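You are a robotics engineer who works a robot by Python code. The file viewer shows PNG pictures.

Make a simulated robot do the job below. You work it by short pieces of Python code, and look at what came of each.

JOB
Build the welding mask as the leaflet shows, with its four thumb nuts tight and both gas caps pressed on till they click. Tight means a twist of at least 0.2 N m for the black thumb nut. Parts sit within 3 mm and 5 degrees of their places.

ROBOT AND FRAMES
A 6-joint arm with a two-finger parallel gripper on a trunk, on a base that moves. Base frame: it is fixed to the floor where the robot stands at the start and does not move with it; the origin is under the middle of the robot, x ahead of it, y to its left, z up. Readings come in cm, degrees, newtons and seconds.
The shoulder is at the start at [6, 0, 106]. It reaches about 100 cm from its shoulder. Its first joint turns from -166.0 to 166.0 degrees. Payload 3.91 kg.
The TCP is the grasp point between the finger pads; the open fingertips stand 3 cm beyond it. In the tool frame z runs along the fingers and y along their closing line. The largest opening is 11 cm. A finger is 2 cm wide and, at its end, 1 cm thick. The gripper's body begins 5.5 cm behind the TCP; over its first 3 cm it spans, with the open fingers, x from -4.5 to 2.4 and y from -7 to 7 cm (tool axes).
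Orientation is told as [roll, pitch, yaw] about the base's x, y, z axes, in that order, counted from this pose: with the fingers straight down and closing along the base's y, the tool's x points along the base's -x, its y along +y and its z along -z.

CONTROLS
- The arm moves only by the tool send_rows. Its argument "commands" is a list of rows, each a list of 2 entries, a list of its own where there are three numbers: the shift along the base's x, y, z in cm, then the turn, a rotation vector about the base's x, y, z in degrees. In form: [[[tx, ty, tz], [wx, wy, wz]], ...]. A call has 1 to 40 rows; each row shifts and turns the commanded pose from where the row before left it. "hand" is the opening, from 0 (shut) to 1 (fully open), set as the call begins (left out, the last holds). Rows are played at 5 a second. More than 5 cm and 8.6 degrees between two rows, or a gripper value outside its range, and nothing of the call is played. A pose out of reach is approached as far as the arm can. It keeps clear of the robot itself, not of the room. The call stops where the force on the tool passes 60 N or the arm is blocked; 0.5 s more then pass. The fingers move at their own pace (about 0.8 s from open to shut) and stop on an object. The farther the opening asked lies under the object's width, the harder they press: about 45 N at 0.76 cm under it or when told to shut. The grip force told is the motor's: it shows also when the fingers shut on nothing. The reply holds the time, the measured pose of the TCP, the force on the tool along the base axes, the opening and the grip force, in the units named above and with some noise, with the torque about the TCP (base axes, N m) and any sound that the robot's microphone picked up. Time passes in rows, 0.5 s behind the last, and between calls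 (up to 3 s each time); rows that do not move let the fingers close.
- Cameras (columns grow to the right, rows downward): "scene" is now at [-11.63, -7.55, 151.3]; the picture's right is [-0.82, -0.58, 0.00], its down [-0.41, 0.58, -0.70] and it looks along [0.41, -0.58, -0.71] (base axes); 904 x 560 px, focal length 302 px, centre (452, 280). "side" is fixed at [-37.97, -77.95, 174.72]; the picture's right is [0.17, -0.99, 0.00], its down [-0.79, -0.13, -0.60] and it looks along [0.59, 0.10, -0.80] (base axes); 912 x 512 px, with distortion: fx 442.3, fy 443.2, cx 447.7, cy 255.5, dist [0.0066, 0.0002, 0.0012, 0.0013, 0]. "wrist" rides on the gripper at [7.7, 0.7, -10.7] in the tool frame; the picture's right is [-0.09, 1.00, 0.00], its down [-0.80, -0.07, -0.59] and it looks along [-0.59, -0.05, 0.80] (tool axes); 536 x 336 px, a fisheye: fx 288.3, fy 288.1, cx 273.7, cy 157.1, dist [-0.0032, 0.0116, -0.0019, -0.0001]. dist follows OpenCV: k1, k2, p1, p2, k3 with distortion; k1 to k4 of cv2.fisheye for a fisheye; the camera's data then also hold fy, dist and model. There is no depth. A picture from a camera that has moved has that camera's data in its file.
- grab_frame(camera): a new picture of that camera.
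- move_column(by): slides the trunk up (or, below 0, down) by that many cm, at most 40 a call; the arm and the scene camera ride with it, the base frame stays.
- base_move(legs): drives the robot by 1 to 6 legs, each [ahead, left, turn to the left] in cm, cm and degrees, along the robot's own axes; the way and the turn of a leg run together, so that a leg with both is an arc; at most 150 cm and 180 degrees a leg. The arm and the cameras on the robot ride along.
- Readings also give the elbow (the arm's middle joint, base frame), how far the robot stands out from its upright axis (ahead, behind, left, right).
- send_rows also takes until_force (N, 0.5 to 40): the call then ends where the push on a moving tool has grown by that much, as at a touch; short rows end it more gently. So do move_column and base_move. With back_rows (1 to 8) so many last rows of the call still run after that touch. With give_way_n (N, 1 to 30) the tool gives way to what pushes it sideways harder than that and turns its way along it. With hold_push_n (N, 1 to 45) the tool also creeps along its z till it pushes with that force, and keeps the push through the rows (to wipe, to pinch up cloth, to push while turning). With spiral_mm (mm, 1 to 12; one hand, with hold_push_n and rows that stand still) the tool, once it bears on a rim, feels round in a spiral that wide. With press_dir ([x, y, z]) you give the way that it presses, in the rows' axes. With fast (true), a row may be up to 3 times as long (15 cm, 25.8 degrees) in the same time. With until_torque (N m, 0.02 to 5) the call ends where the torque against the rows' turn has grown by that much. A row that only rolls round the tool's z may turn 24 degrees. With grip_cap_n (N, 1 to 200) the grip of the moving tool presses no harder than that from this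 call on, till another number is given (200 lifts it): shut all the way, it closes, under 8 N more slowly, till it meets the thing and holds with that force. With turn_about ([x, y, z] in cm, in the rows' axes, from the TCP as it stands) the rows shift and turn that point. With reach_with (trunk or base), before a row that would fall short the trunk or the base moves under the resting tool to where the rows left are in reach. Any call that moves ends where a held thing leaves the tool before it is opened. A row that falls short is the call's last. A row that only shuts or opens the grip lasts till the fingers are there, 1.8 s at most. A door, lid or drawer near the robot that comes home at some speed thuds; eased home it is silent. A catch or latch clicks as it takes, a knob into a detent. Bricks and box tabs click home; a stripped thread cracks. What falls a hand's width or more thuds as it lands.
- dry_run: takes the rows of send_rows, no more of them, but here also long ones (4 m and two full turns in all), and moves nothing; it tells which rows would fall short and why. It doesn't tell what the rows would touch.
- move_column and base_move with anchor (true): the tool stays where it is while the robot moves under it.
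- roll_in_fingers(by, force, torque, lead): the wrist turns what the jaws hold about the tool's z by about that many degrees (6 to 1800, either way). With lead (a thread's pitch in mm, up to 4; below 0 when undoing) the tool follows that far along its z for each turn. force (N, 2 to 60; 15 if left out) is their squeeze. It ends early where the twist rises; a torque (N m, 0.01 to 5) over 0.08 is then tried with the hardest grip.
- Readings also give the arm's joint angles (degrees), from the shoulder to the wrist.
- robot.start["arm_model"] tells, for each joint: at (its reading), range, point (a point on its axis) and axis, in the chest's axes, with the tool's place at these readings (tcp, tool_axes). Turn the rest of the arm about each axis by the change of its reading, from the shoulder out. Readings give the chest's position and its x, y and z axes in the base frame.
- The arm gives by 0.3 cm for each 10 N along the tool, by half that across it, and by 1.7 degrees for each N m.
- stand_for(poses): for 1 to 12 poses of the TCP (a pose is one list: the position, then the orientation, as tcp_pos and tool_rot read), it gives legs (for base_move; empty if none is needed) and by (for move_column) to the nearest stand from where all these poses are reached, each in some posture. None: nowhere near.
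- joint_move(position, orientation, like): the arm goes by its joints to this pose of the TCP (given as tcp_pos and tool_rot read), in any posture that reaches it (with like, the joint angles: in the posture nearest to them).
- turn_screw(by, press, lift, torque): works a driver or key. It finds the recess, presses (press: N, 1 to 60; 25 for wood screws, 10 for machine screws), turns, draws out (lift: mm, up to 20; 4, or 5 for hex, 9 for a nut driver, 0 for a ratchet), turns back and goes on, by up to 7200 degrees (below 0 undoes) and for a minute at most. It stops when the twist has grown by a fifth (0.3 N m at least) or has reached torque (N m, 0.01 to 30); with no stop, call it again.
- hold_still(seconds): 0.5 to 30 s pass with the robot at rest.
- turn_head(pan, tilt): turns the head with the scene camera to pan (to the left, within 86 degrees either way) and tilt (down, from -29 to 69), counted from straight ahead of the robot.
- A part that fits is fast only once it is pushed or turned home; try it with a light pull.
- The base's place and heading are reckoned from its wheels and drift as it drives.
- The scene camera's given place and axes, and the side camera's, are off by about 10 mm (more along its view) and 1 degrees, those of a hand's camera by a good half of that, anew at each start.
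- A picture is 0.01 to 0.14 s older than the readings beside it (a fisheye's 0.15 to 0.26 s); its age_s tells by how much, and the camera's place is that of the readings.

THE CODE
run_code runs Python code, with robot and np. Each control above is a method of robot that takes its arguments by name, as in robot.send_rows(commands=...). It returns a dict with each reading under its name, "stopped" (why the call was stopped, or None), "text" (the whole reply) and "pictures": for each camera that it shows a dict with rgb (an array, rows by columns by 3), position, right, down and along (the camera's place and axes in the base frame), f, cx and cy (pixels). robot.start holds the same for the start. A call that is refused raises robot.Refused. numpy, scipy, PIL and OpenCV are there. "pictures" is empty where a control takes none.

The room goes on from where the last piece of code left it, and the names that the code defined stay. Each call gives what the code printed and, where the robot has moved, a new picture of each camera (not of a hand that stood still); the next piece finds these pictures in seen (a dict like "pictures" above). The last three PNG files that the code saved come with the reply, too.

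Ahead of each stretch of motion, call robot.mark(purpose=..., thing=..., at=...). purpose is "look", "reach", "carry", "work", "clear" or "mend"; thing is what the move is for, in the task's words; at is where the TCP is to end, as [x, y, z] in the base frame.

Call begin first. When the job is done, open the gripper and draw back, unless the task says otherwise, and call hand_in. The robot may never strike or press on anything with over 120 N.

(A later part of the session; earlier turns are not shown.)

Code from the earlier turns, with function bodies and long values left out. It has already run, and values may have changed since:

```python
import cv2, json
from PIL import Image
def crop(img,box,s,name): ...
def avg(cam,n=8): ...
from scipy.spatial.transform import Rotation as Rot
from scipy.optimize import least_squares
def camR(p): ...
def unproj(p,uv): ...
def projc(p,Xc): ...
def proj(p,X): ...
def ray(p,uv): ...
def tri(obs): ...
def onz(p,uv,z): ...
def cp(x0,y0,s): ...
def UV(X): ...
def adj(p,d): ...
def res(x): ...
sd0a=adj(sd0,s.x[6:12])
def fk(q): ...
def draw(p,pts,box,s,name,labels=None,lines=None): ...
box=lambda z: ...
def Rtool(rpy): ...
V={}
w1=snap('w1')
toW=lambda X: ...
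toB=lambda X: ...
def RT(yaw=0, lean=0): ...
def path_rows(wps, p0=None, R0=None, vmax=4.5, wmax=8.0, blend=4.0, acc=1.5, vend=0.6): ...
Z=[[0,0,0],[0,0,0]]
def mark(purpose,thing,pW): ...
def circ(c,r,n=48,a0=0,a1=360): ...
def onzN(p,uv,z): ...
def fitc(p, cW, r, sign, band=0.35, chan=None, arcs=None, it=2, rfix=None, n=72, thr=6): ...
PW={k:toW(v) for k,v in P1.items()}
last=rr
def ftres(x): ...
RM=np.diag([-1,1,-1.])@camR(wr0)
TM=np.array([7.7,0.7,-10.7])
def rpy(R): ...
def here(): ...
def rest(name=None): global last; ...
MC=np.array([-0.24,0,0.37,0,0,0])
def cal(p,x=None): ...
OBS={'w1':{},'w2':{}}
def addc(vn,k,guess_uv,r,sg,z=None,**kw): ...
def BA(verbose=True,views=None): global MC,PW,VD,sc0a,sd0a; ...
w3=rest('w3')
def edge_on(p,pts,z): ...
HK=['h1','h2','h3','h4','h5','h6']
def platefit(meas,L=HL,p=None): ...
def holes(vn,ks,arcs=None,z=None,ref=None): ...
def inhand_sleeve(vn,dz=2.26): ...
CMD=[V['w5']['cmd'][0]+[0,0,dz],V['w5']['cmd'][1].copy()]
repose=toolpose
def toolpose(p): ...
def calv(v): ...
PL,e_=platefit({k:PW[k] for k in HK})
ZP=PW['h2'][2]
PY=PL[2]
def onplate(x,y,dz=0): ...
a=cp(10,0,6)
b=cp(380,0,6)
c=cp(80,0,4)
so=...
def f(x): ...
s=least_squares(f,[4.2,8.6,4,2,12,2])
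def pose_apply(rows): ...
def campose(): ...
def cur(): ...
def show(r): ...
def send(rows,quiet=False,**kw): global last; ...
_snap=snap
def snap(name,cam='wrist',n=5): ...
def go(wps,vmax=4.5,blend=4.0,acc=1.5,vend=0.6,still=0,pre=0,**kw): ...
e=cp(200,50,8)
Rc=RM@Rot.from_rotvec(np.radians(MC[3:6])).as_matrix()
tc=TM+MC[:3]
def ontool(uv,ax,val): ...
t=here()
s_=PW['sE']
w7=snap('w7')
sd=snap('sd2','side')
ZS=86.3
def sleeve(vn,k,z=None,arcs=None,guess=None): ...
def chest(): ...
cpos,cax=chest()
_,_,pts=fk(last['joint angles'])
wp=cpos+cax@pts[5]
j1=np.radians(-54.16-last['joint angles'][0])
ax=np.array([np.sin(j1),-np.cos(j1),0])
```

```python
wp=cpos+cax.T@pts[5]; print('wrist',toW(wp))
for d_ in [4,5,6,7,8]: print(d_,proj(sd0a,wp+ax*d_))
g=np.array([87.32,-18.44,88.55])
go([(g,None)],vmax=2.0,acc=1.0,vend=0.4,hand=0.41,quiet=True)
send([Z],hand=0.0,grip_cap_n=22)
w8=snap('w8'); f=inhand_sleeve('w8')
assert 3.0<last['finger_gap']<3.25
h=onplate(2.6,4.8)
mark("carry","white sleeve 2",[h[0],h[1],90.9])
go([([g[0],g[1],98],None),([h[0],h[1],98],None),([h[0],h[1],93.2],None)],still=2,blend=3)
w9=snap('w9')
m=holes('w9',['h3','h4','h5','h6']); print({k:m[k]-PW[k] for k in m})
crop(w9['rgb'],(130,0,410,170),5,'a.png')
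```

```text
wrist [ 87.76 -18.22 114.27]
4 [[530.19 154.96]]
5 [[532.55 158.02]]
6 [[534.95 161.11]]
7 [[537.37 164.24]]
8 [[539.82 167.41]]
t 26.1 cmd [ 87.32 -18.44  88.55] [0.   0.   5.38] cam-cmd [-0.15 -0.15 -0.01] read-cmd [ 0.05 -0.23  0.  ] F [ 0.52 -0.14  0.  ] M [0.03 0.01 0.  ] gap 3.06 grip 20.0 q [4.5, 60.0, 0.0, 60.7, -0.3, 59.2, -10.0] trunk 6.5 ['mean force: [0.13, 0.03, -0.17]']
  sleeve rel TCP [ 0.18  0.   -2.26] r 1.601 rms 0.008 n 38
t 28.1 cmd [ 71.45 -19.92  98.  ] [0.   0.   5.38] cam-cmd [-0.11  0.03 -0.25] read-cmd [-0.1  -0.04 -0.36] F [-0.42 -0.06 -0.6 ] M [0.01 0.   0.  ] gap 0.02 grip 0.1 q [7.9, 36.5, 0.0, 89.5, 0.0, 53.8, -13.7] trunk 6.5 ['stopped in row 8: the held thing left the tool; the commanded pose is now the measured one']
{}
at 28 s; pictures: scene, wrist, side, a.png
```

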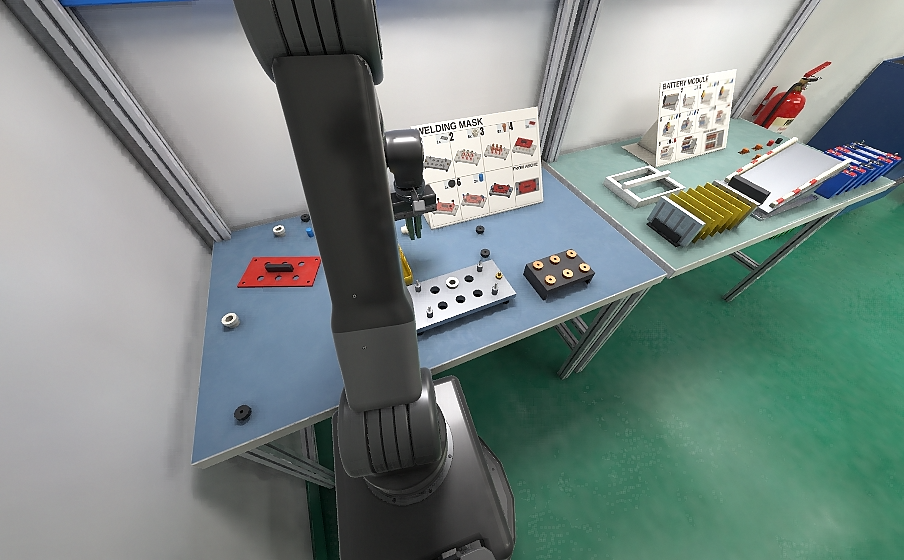

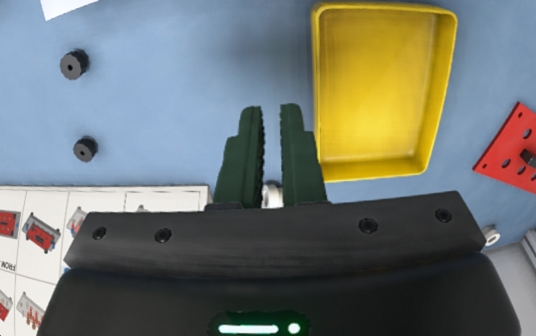

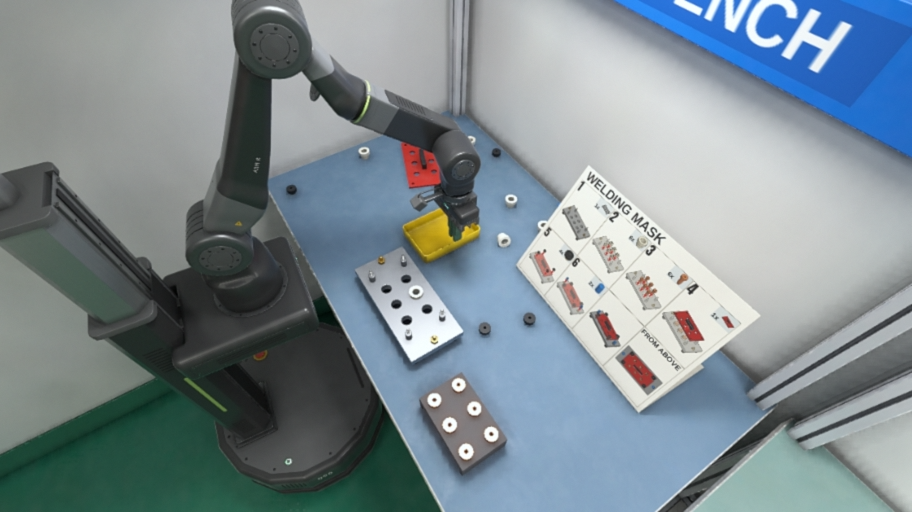

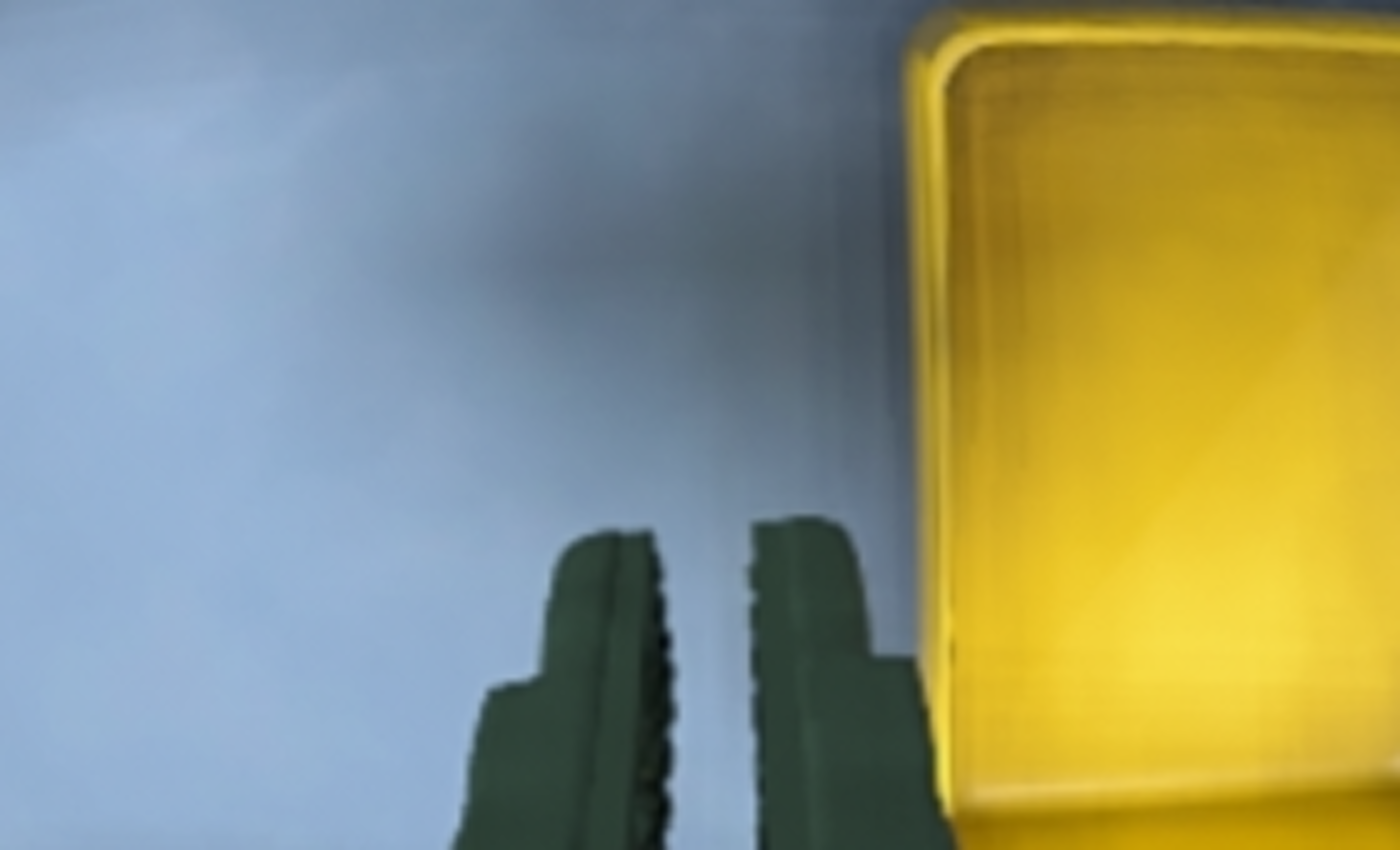

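```python
robot.mark(purpose="mend",thing="white sleeve 2",at=[round(float(x),1) for x in toB([85,-19,88.5])])
w9=rest('w9'); show(last)
sd=snap('sd3','side'); sc=snap('sc3','scene')
A=cv2.resize(w3['rgb'][70:170,220:325],None,fx=6,fy=6,interpolation=cv2.INTER_CUBIC); B=cv2.resize(w8['rgb'][70:170,220:325],None,fx=6,fy=6,interpolation=cv2.INTER_CUBIC)
Image.fromarray(np.hstack([A,B])).save('a.png')
crop(sd['rgb'],(470,185,560,275),10,'b.png'); crop(sc['rgb'],(380,205,440,255),14,'c.png')
```

```text
t 28.6 cmd [ 71.45 -19.92  98.  ] [0.   0.   5.38] cam-cmd [-0.19 -0.03 -0.2 ] read-cmd [-0.2  -0.06 -0.22] F [-0.37 -0.84 -0.4 ] M [-0.02  0.   -0.02] gap 0.02 grip 3.1 q [7.9, 36.6, 0.0, 89.4, 0.1, 53.9, -13.7] trunk 6.5 ['mean force: [-0.05, -0.35, 0.26]']
at 29 s; pictures: scene, wrist, side, a.png, b.png, c.png
```

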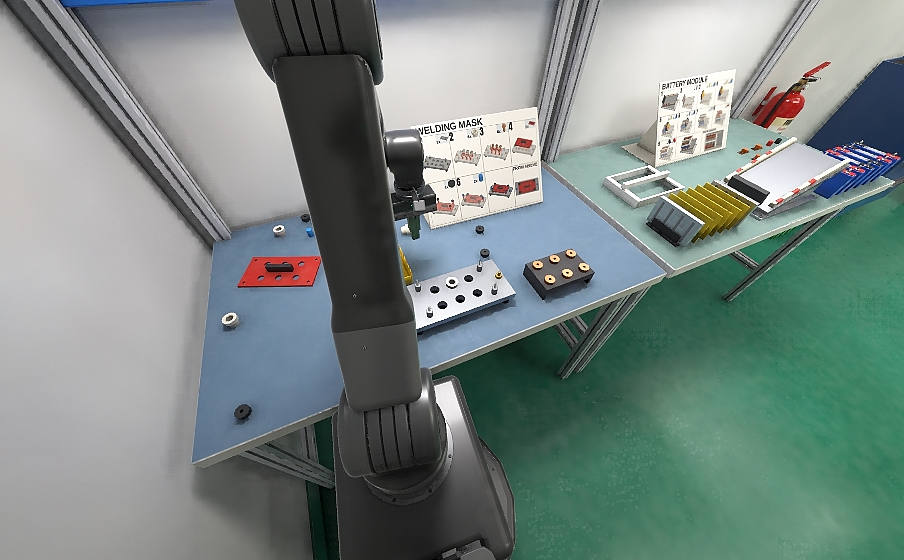

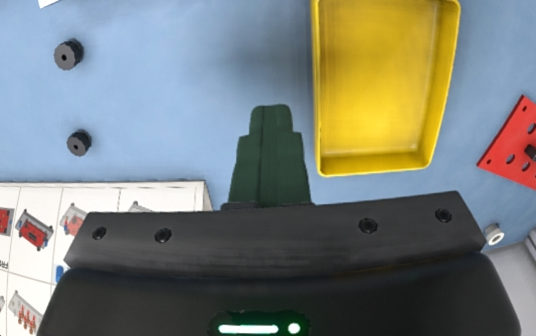

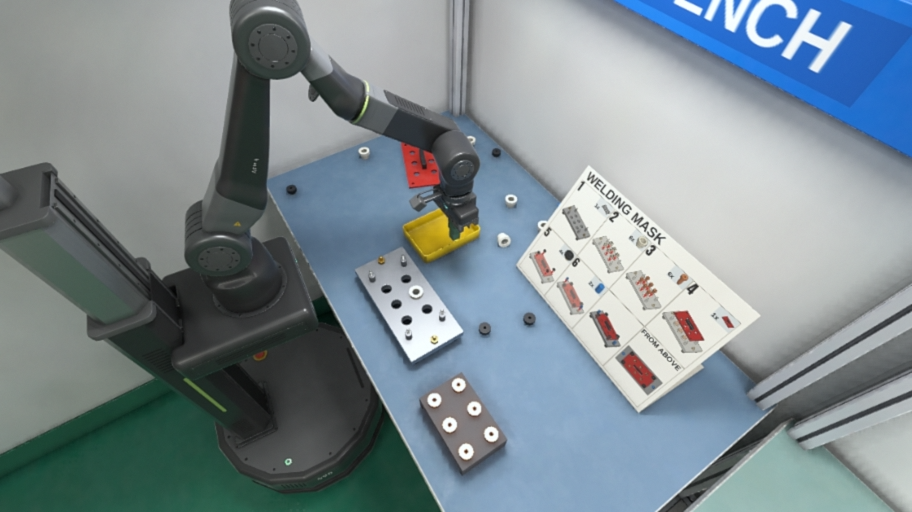

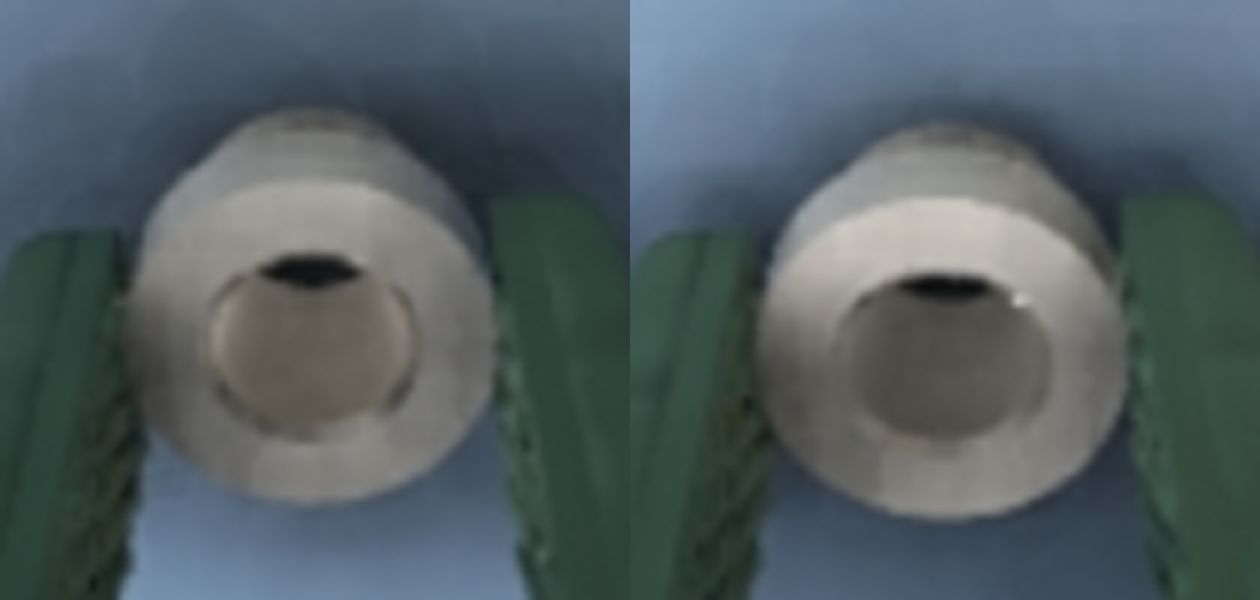

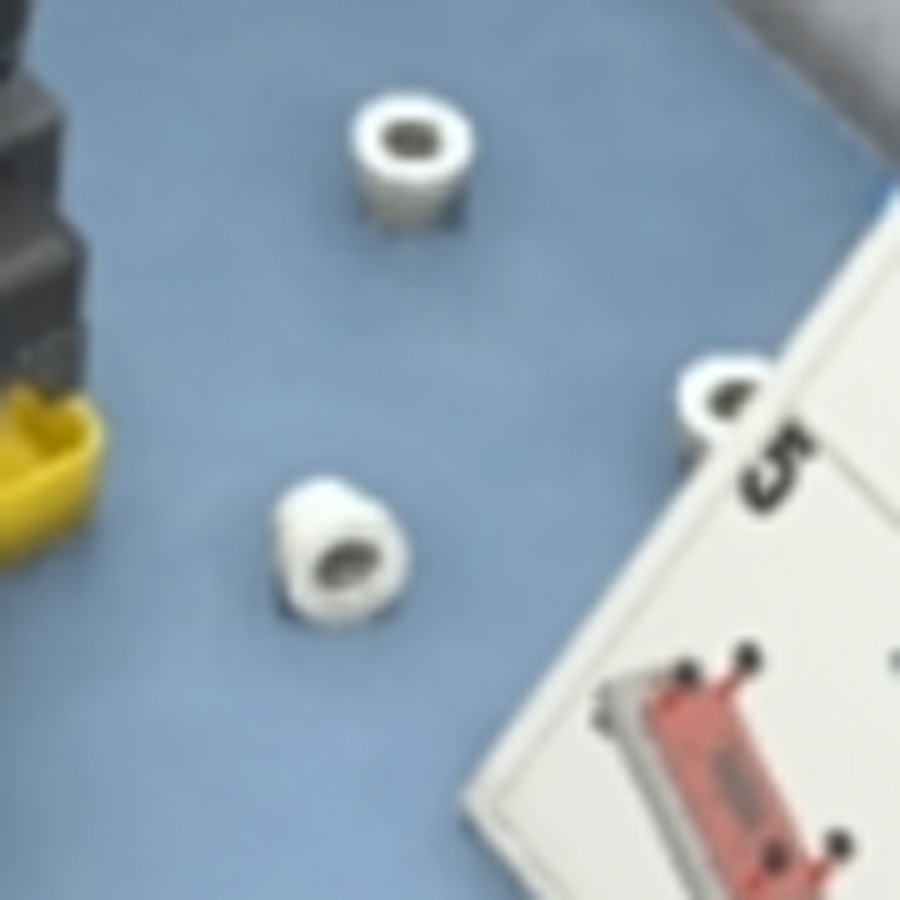

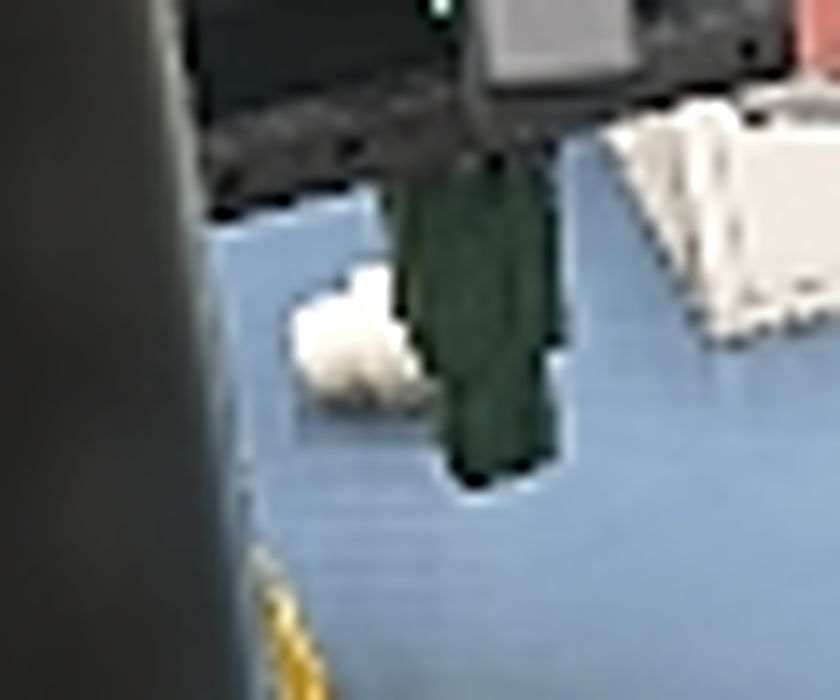

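```python
def reloc(vn,obs,rot=False,apply=True):
    # shift the commanded pose so that known points fit
    p=V[vn]; t0,R0=p['cmd']; ks=list(obs)
    def mk(x):
        q=dict(p); q['cmd']=(t0+x[:3],Rot.from_rotvec(np.radians(x[3:6])).as_matrix()@R0); return q
    s=least_squares(lambda x:np.r_[((proj(cal(mk(x)),toB(np.array([PW[k] for k in ks])))-np.array([obs[k] for k in ks]))/0.2).ravel(),x[:3]/0.3,x[3:]/(0.15 if rot else 0.002)],np.zeros(6))
    print('  reloc',toW(s.x[:3]),toW(s.x[3:]),'res',np.abs(s.fun[:-6]).max()*0.2)
    if apply:
        p['cmd']=mk(s.x)['cmd']; CMD[0],CMD[1]=p['cmd'][0].copy(),p['cmd'][1].copy()
    return s.x
OBS['w9']={}
addc('w9','n4',(65,58),0.29,-1,band=0.25); addc('w9','n3',(76,147),0.29,-1,band=0.25); addc('w9','sB',(495,237),1.6,1,arcs=[(-40,120)])
crop(w9['rgb'],(30,0,130,170),7,'a.png')
reloc('w9',{k:OBS['w9'][k] for k in ['n3','n4']},apply=False)
ZT=83.75
def ring(c,ax,r,n=49):
    ax=ax/np.linalg.norm(ax); u=np.cross(ax,[0,0,1.]) if abs(ax[2])<0.99 else np.array([1.,0,0]); u/=np.linalg.norm(u); v=np.cross(ax,u); a=np.linspace(0,2*np.pi,n)
    return c+r*(np.outer(np.cos(a),u)+np.outer(np.sin(a),v))
def lying(x,y,az,tilt):
    ax=np.array([np.cos(np.radians(az))*np.cos(np.radians(tilt)),np.sin(np.radians(az))*np.cos(np.radians(tilt)),-np.sin(np.radians(tilt))])
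    c=np.array([x,y,ZT+1.6*np.cos(np.radians(tilt))+1.0*np.sin(np.radians(tilt))]); return c,ax
def sl_lines(c,ax): return [toB(ring(c,ax,1.6)),toB(ring(c,ax,0.9)),toB(ring(c+ax,ax,1.6)),toB(ring(c+2.55*ax,ax,1.17))]
c_=toW(onz(sd0a,(470+34.5-0.5,185+56.3-0.5),85.5)); print(c_)
q=dict(sd0a); q['rgb']=sd['rgb']
draw(q,None,(485,222,525,262),24,'b.png',lines=sl_lines(*lying(c_[0],c_[1],85,13)))
```

```text
w9 n4 [ 69.25 -39.91  85.51] r 0.296 rms 0.004 n 72
w9 n3 [ 79.7  -42.34  85.51] r 0.276 rms 0.009 n 72
w9 sB [97.1  18.39 86.22] r 1.681 rms 0.037 n 32
  reloc [-0.35  0.07 -0.22] [ 0. -0. -0.] res 0.13012374102368085
[ 85.64 -20.63  85.5 ]
at 29 s; pictures: a.png, b.png
```

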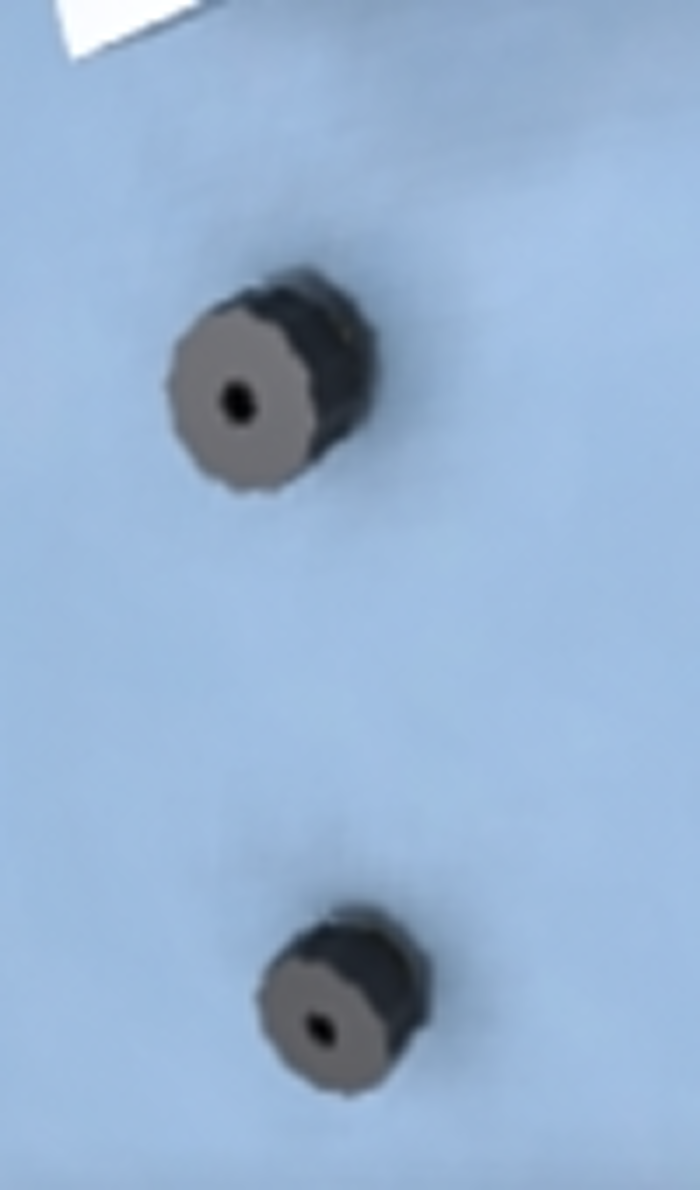

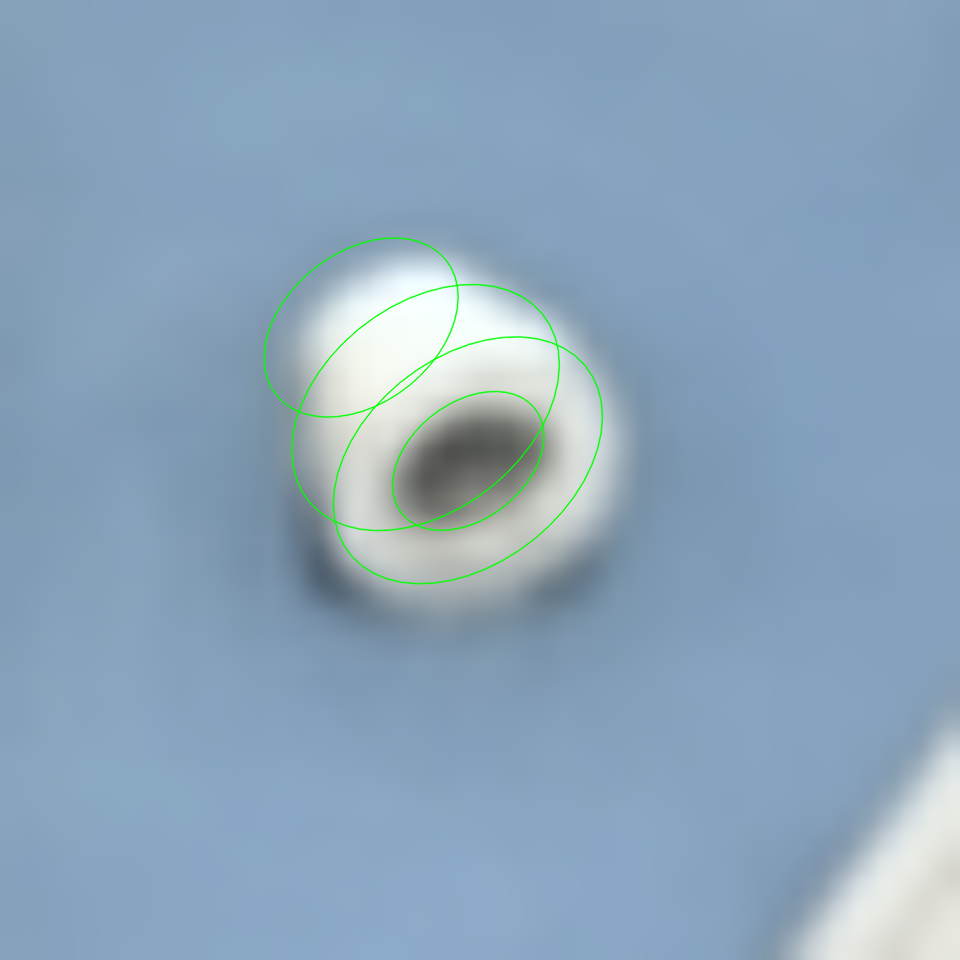

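```python
reloc('w9',{k:OBS['w9'][k] for k in ['n3','n4']}); del OBS['w9']
go([([85.7,-20.2,94.5],RT(72))],hand=0.45,still=2,vmax=4)
wa=snap('wa')
draw(cal(wa),None,(215,30,335,150),9,'a.png',lines=sl_lines(*lying(85.64,-20.63,72,13)))
```

```text
reloc [-0.35  0.07 -0.22] [ 0. -0. -0.] res 0.13012374102368085
t 31.3 cmd [ 85.7 -20.2  94.5] [-0.  0. 72.] cam-cmd [ 0.17 -0.2   0.1 ] read-cmd [ 0.13 -0.19  0.03] F [ 0.11 -0.7  -0.4 ] M [-0.01 -0.    0.01] gap 4.89 grip 0.1 q [6.3, 54.0, 0.0, 61.7, 0.3, 64.2, -78.8] trunk 6.5 ['mean force: [0.07, 0.06, -0.23]']
at 31 s; pictures: scene, wrist, side, a.png
```

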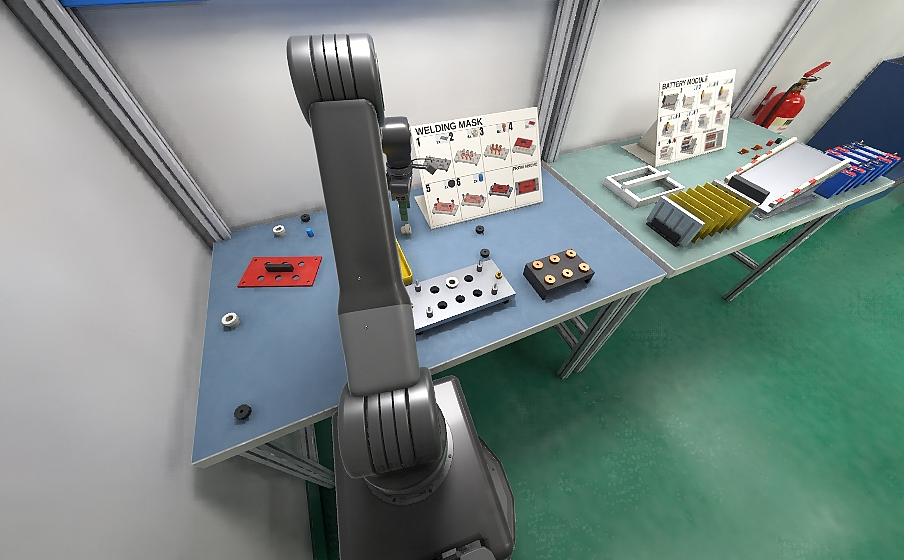

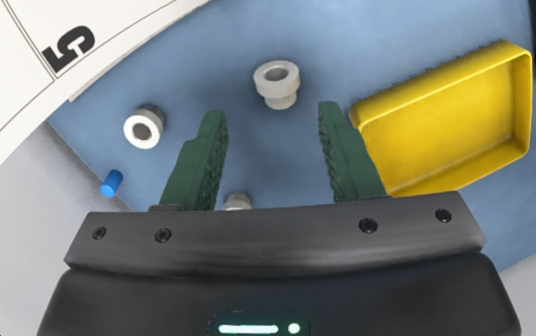

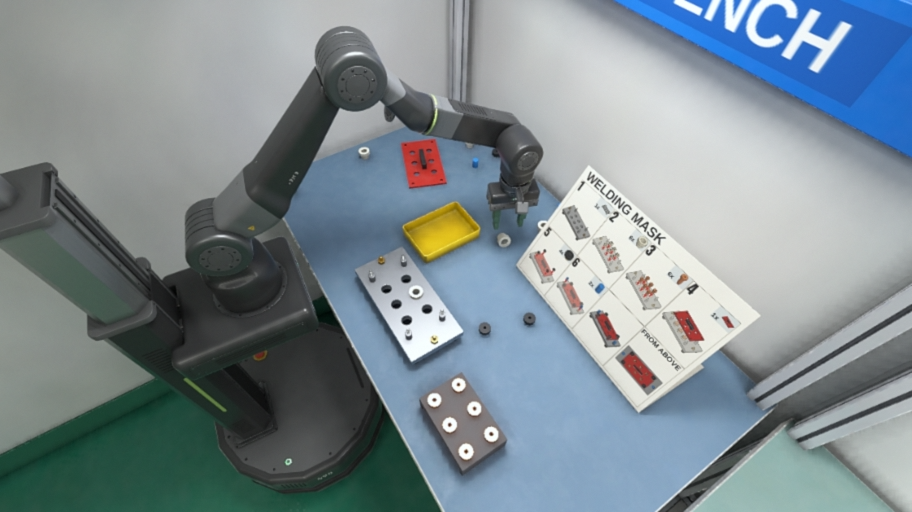

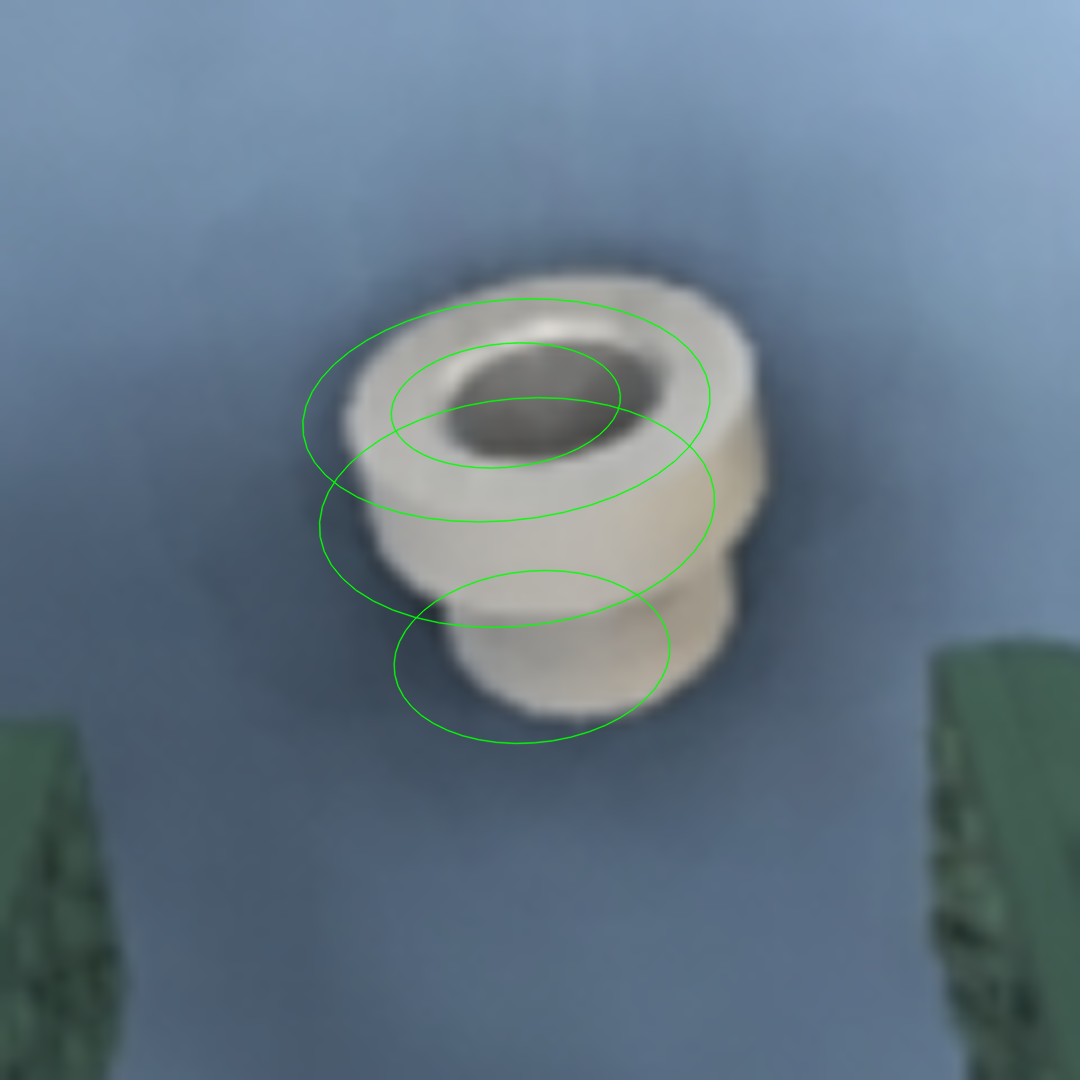

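```python
e=cp(215,30,9); p=cal(wa)
rim=[e(*q) for q in [(346,410),(362,368),(420,318),(500,287),(590,273),(670,286),(730,320),(755,365)]]
low=[e(*q) for q in [(385,560),(420,590),(500,615),(600,612),(690,580),(745,530)]]
end=[e(*q) for q in [(460,665),(510,703),(580,718),(650,705),(705,668)]]
def dist(pts,c,ax,r):
    U=proj(p,toB(ring(c,ax,r,721))); return [np.min(np.linalg.norm(U-q,axis=1)) for q in pts]
def f(x):
    c,ax=lying(*x[:4]); return np.r_[dist(rim,c,ax,1.6),dist(low,c+x[4]*ax,ax,1.6),dist(end,c+x[5]*ax,ax,1.17),(x[3]-14)/4]
s=least_squares(f,[85.25,-20.7,75,14,1.05,2.5],diff_step=1e-3,x_scale=[1,1,10,10,1,1]); print(s.x,np.abs(s.fun).max()); LY=s.x
c,ax=lying(*s.x[:4]); print(c,ax)
draw(p,None,(215,30,335,150),9,'a.png',lines=sl_lines(c,ax))
fD=sleeve('wa','sD'); print(toW(onz(p,(107,190),86.2)),toW(onz(p,(116,175.5),ZT+0.2)))
for q in [(44,119),(70,103),(110,197),(128,210)]: print(q,toW(onz(p,q,ZT)))
crop(wa['rgb'],(30,90,180,230),8,'b.png')
```

```text
[ 85.25 -20.65  75.52  14.39   1.07   2.49] 0.42552966125716873
[ 85.25 -20.65  85.55] [ 0.24  0.94 -0.25]
  sD [ 97.   -20.85  86.3 ] r 1.615 rms 0.009 n 72 by size [ 96.87 -20.91  86.47]
[105.21 -16.98  86.2 ] [105.11 -16.98  83.95]
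(44, 119) [108.96 -26.44  83.75]
(70, 103) [104.2  -26.05  83.75]
(110, 197) [108.63 -14.64  83.75]
(128, 210) [107.8  -12.07  83.75]
at 31 s; pictures: a.png, b.png
```

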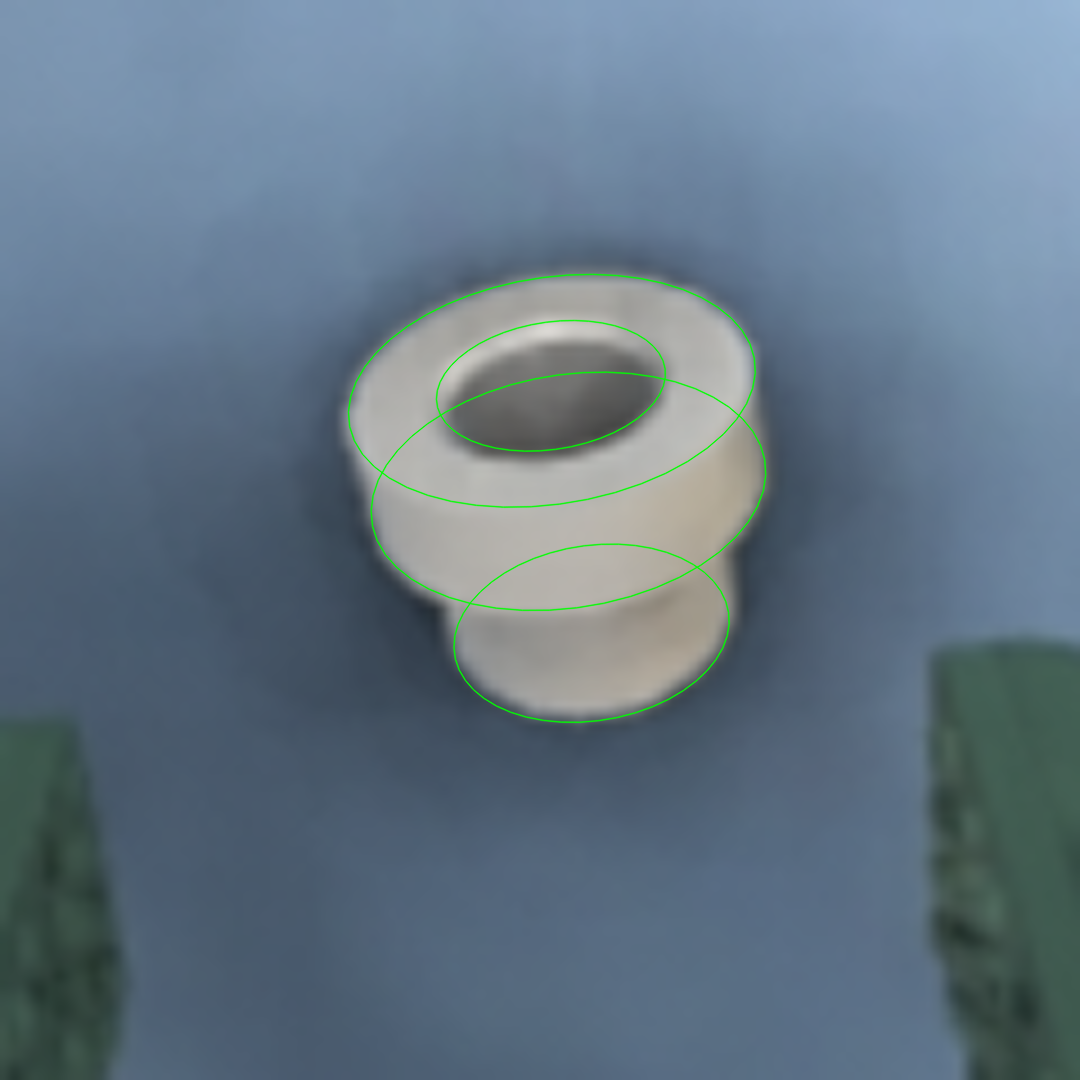

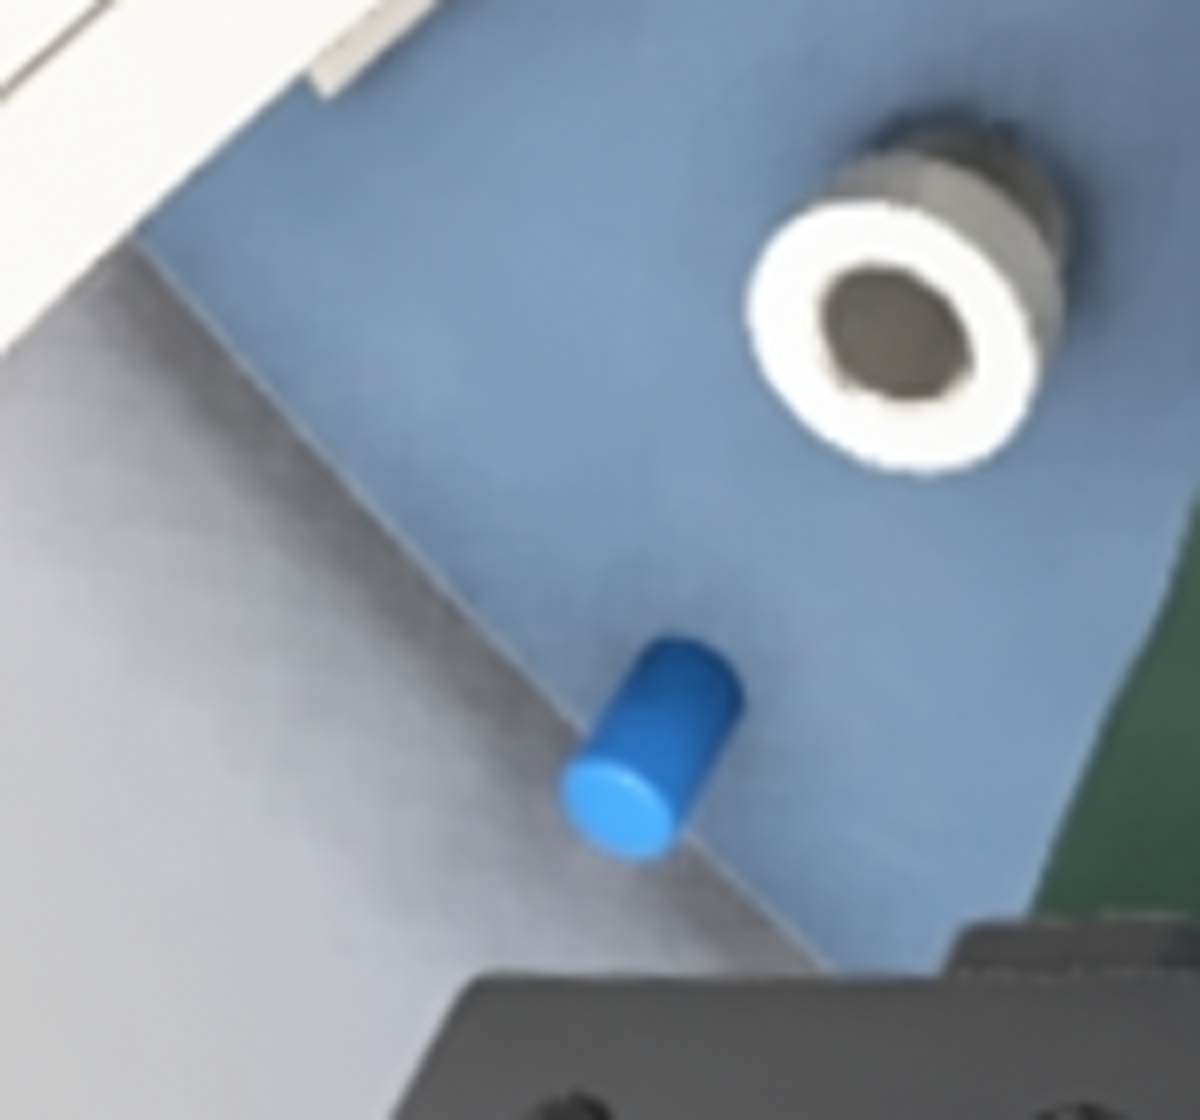

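```python
def tcp_for(Pw,R,zc): return np.array(Pw)-toW(R[:,2])*zc
Pc=c+0.53*ax; R1=RT(LY[2],5); g=tcp_for(Pc,R1,1.8); print(g)
go([(g+[0,0,2.5],R1),(g,None)],vmax=2.0,acc=1.0,vend=0.4,blend=1.5,still=1)
send([Z,Z,Z],hand=0.0,grip_cap_n=35)
wb=snap('wb')
draw(cal(wb),None,(215,60,335,180),9,'a.png',lines=sl_lines(c,ax))
R2=RT(70,-60); Ps=np.array([61,-1,ZT+2.16]); g2=tcp_for(Ps,R2,1.8)
wps=[(g+[0,0,7],R1),([74,-12,97],RT(73,-25)),(g2+[0,0,5],R2),(g2+[0,0,0.8],None)]
rows=path_rows(wps,*cur(),vmax=3.5,acc=1.0); print(len(rows)); print(robot.dry_run(commands=rows)['text'])
```

```text
[ 85.34 -20.31  87.21]
t 32.8 cmd [ 85.34 -20.31  87.21] [ 0.   -5.   75.52] cam-cmd [0.18 0.04 0.11] read-cmd [ 0.24 -0.13  0.04] F [-0.5  0.5 -0.5] M [0.   0.04 0.03] gap 4.89 grip 0.0 q [8.0, 59.6, 0.0, 63.2, 6.1, 56.6, -87.4] trunk 6.5 []
t 34.6 cmd [ 85.34 -20.31  87.21] [ 0.   -5.   75.52] cam-cmd [ 0.18 -0.11  0.05] read-cmd [ 0.23 -0.15  0.07] F [-0.27  0.82  1.1 ] M [0.02 0.01 0.01] gap 3.05 grip 31.2 q [8.1, 59.7, 0.0, 63.0, 6.2, 57.0, -87.5] trunk 6.5 ['mean force: [0.06, -0.15, 0.21]']
16
every row is in reach
at 35 s; pictures: scene, wrist, side, a.png
```

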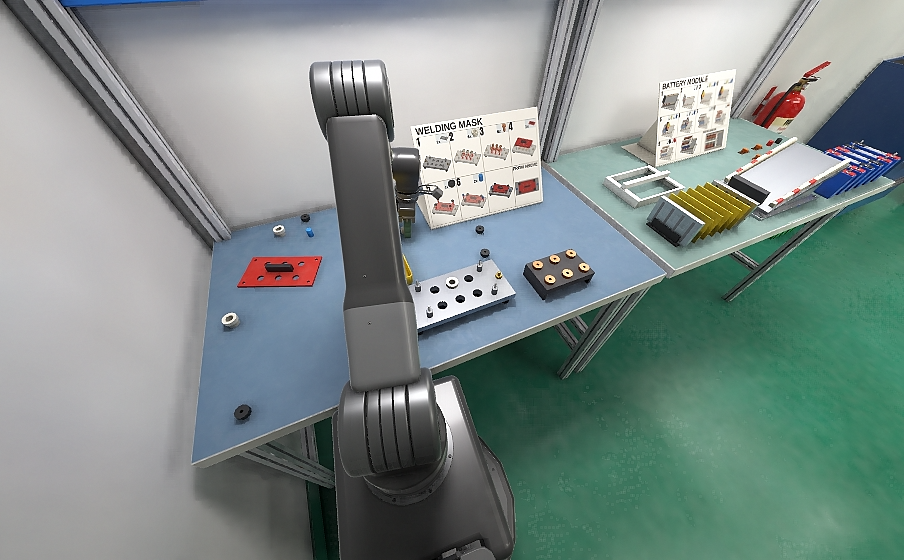

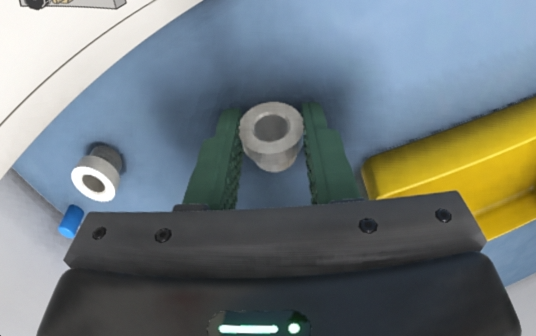

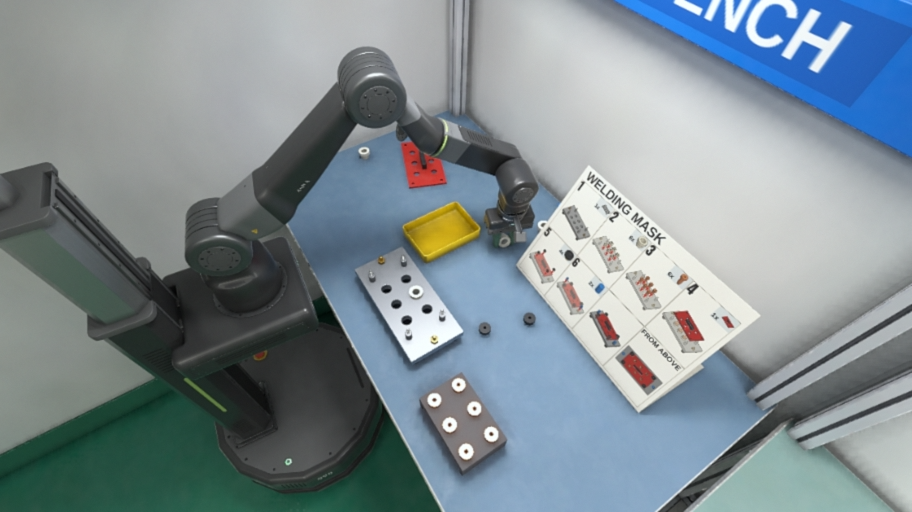

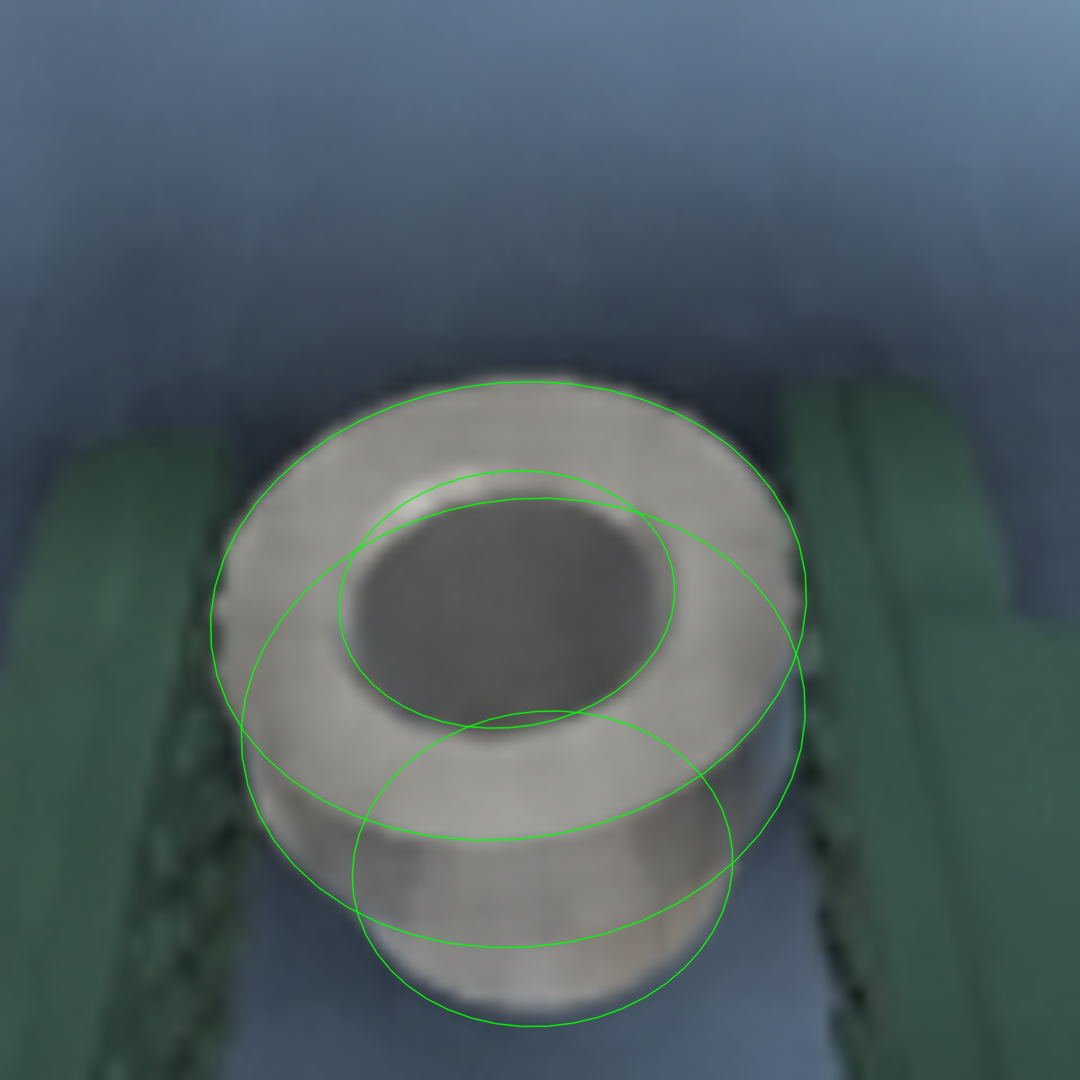

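```python
mark("mend","white sleeve 2",g2)
send(rows)
assert last['stopped'] is None
send([[[0,0,-0.15],[0,0,0]]]*8,until_force=2.5)
wc=rest('wc'); show(last); print(g2)
t,R=cur(); Rrel=R@R1.T; cW=toW(t+Rrel@toB(c-g)); axW=toW(Rrel@toB(ax)); print(cW,axW)
draw(cal(wc),None,(215,60,335,180),9,'a.png',lines=sl_lines(cW,axW))
sd=snap('sd4','side'); crop(sd['rgb'],(310,120,440,250),8,'b.png')
```

```text
t 38.9 cmd [61.53  0.46 87.61] [-0. 60. 70.] cam-cmd [ 0.15 -0.16  0.24] read-cmd [ 0.24 -0.05 -0.01] F [ 0.5 -0.5 -0.8] M [ 0.03 -0.01 -0.03] gap 3.0 grip 28.6 q [-35.9, 60.7, 0.0, 94.5, -30.0, 80.9, -13.7] trunk 6.5 []
t 40.7 cmd [61.53  0.46 86.95] [-0. 60. 70.] cam-cmd [0.2  0.07 0.16] read-cmd [ 0.15 -0.01  0.07] F [-0.2 -0.6 -1. ] M [-0.01 -0.02 -0.01] gap 3.0 grip 29.3 q [-35.9, 61.6, 0.0, 94.3, -30.0, 80.3, -13.4] trunk 6.5 ["stopped in row 7: the force on the tool changed by as much as was asked; the commanded pose now lies on the row's line, as far along as the tool got"]
t 41.2 cmd [61.53  0.46 86.95] [-0. 60. 70.] cam-cmd [0.2  0.07 0.16] read-cmd [ 0.15 -0.01  0.08] F [ 0.3 -0.1  0.1] M [-0.01 -0.01 -0.01] gap 3.0 grip 28.4 q [-35.9, 61.6, 0.0, 94.3, -30.0, 80.3, -13.4] trunk 6.5 ['mean force: [0.26, 0.38, -0.25]']
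[61.53  0.46 86.81]
[60.97 -1.09 86.57] [ 0.06  0.17 -0.98]
at 41 s; pictures: scene, wrist, side, a.png, b.png
```

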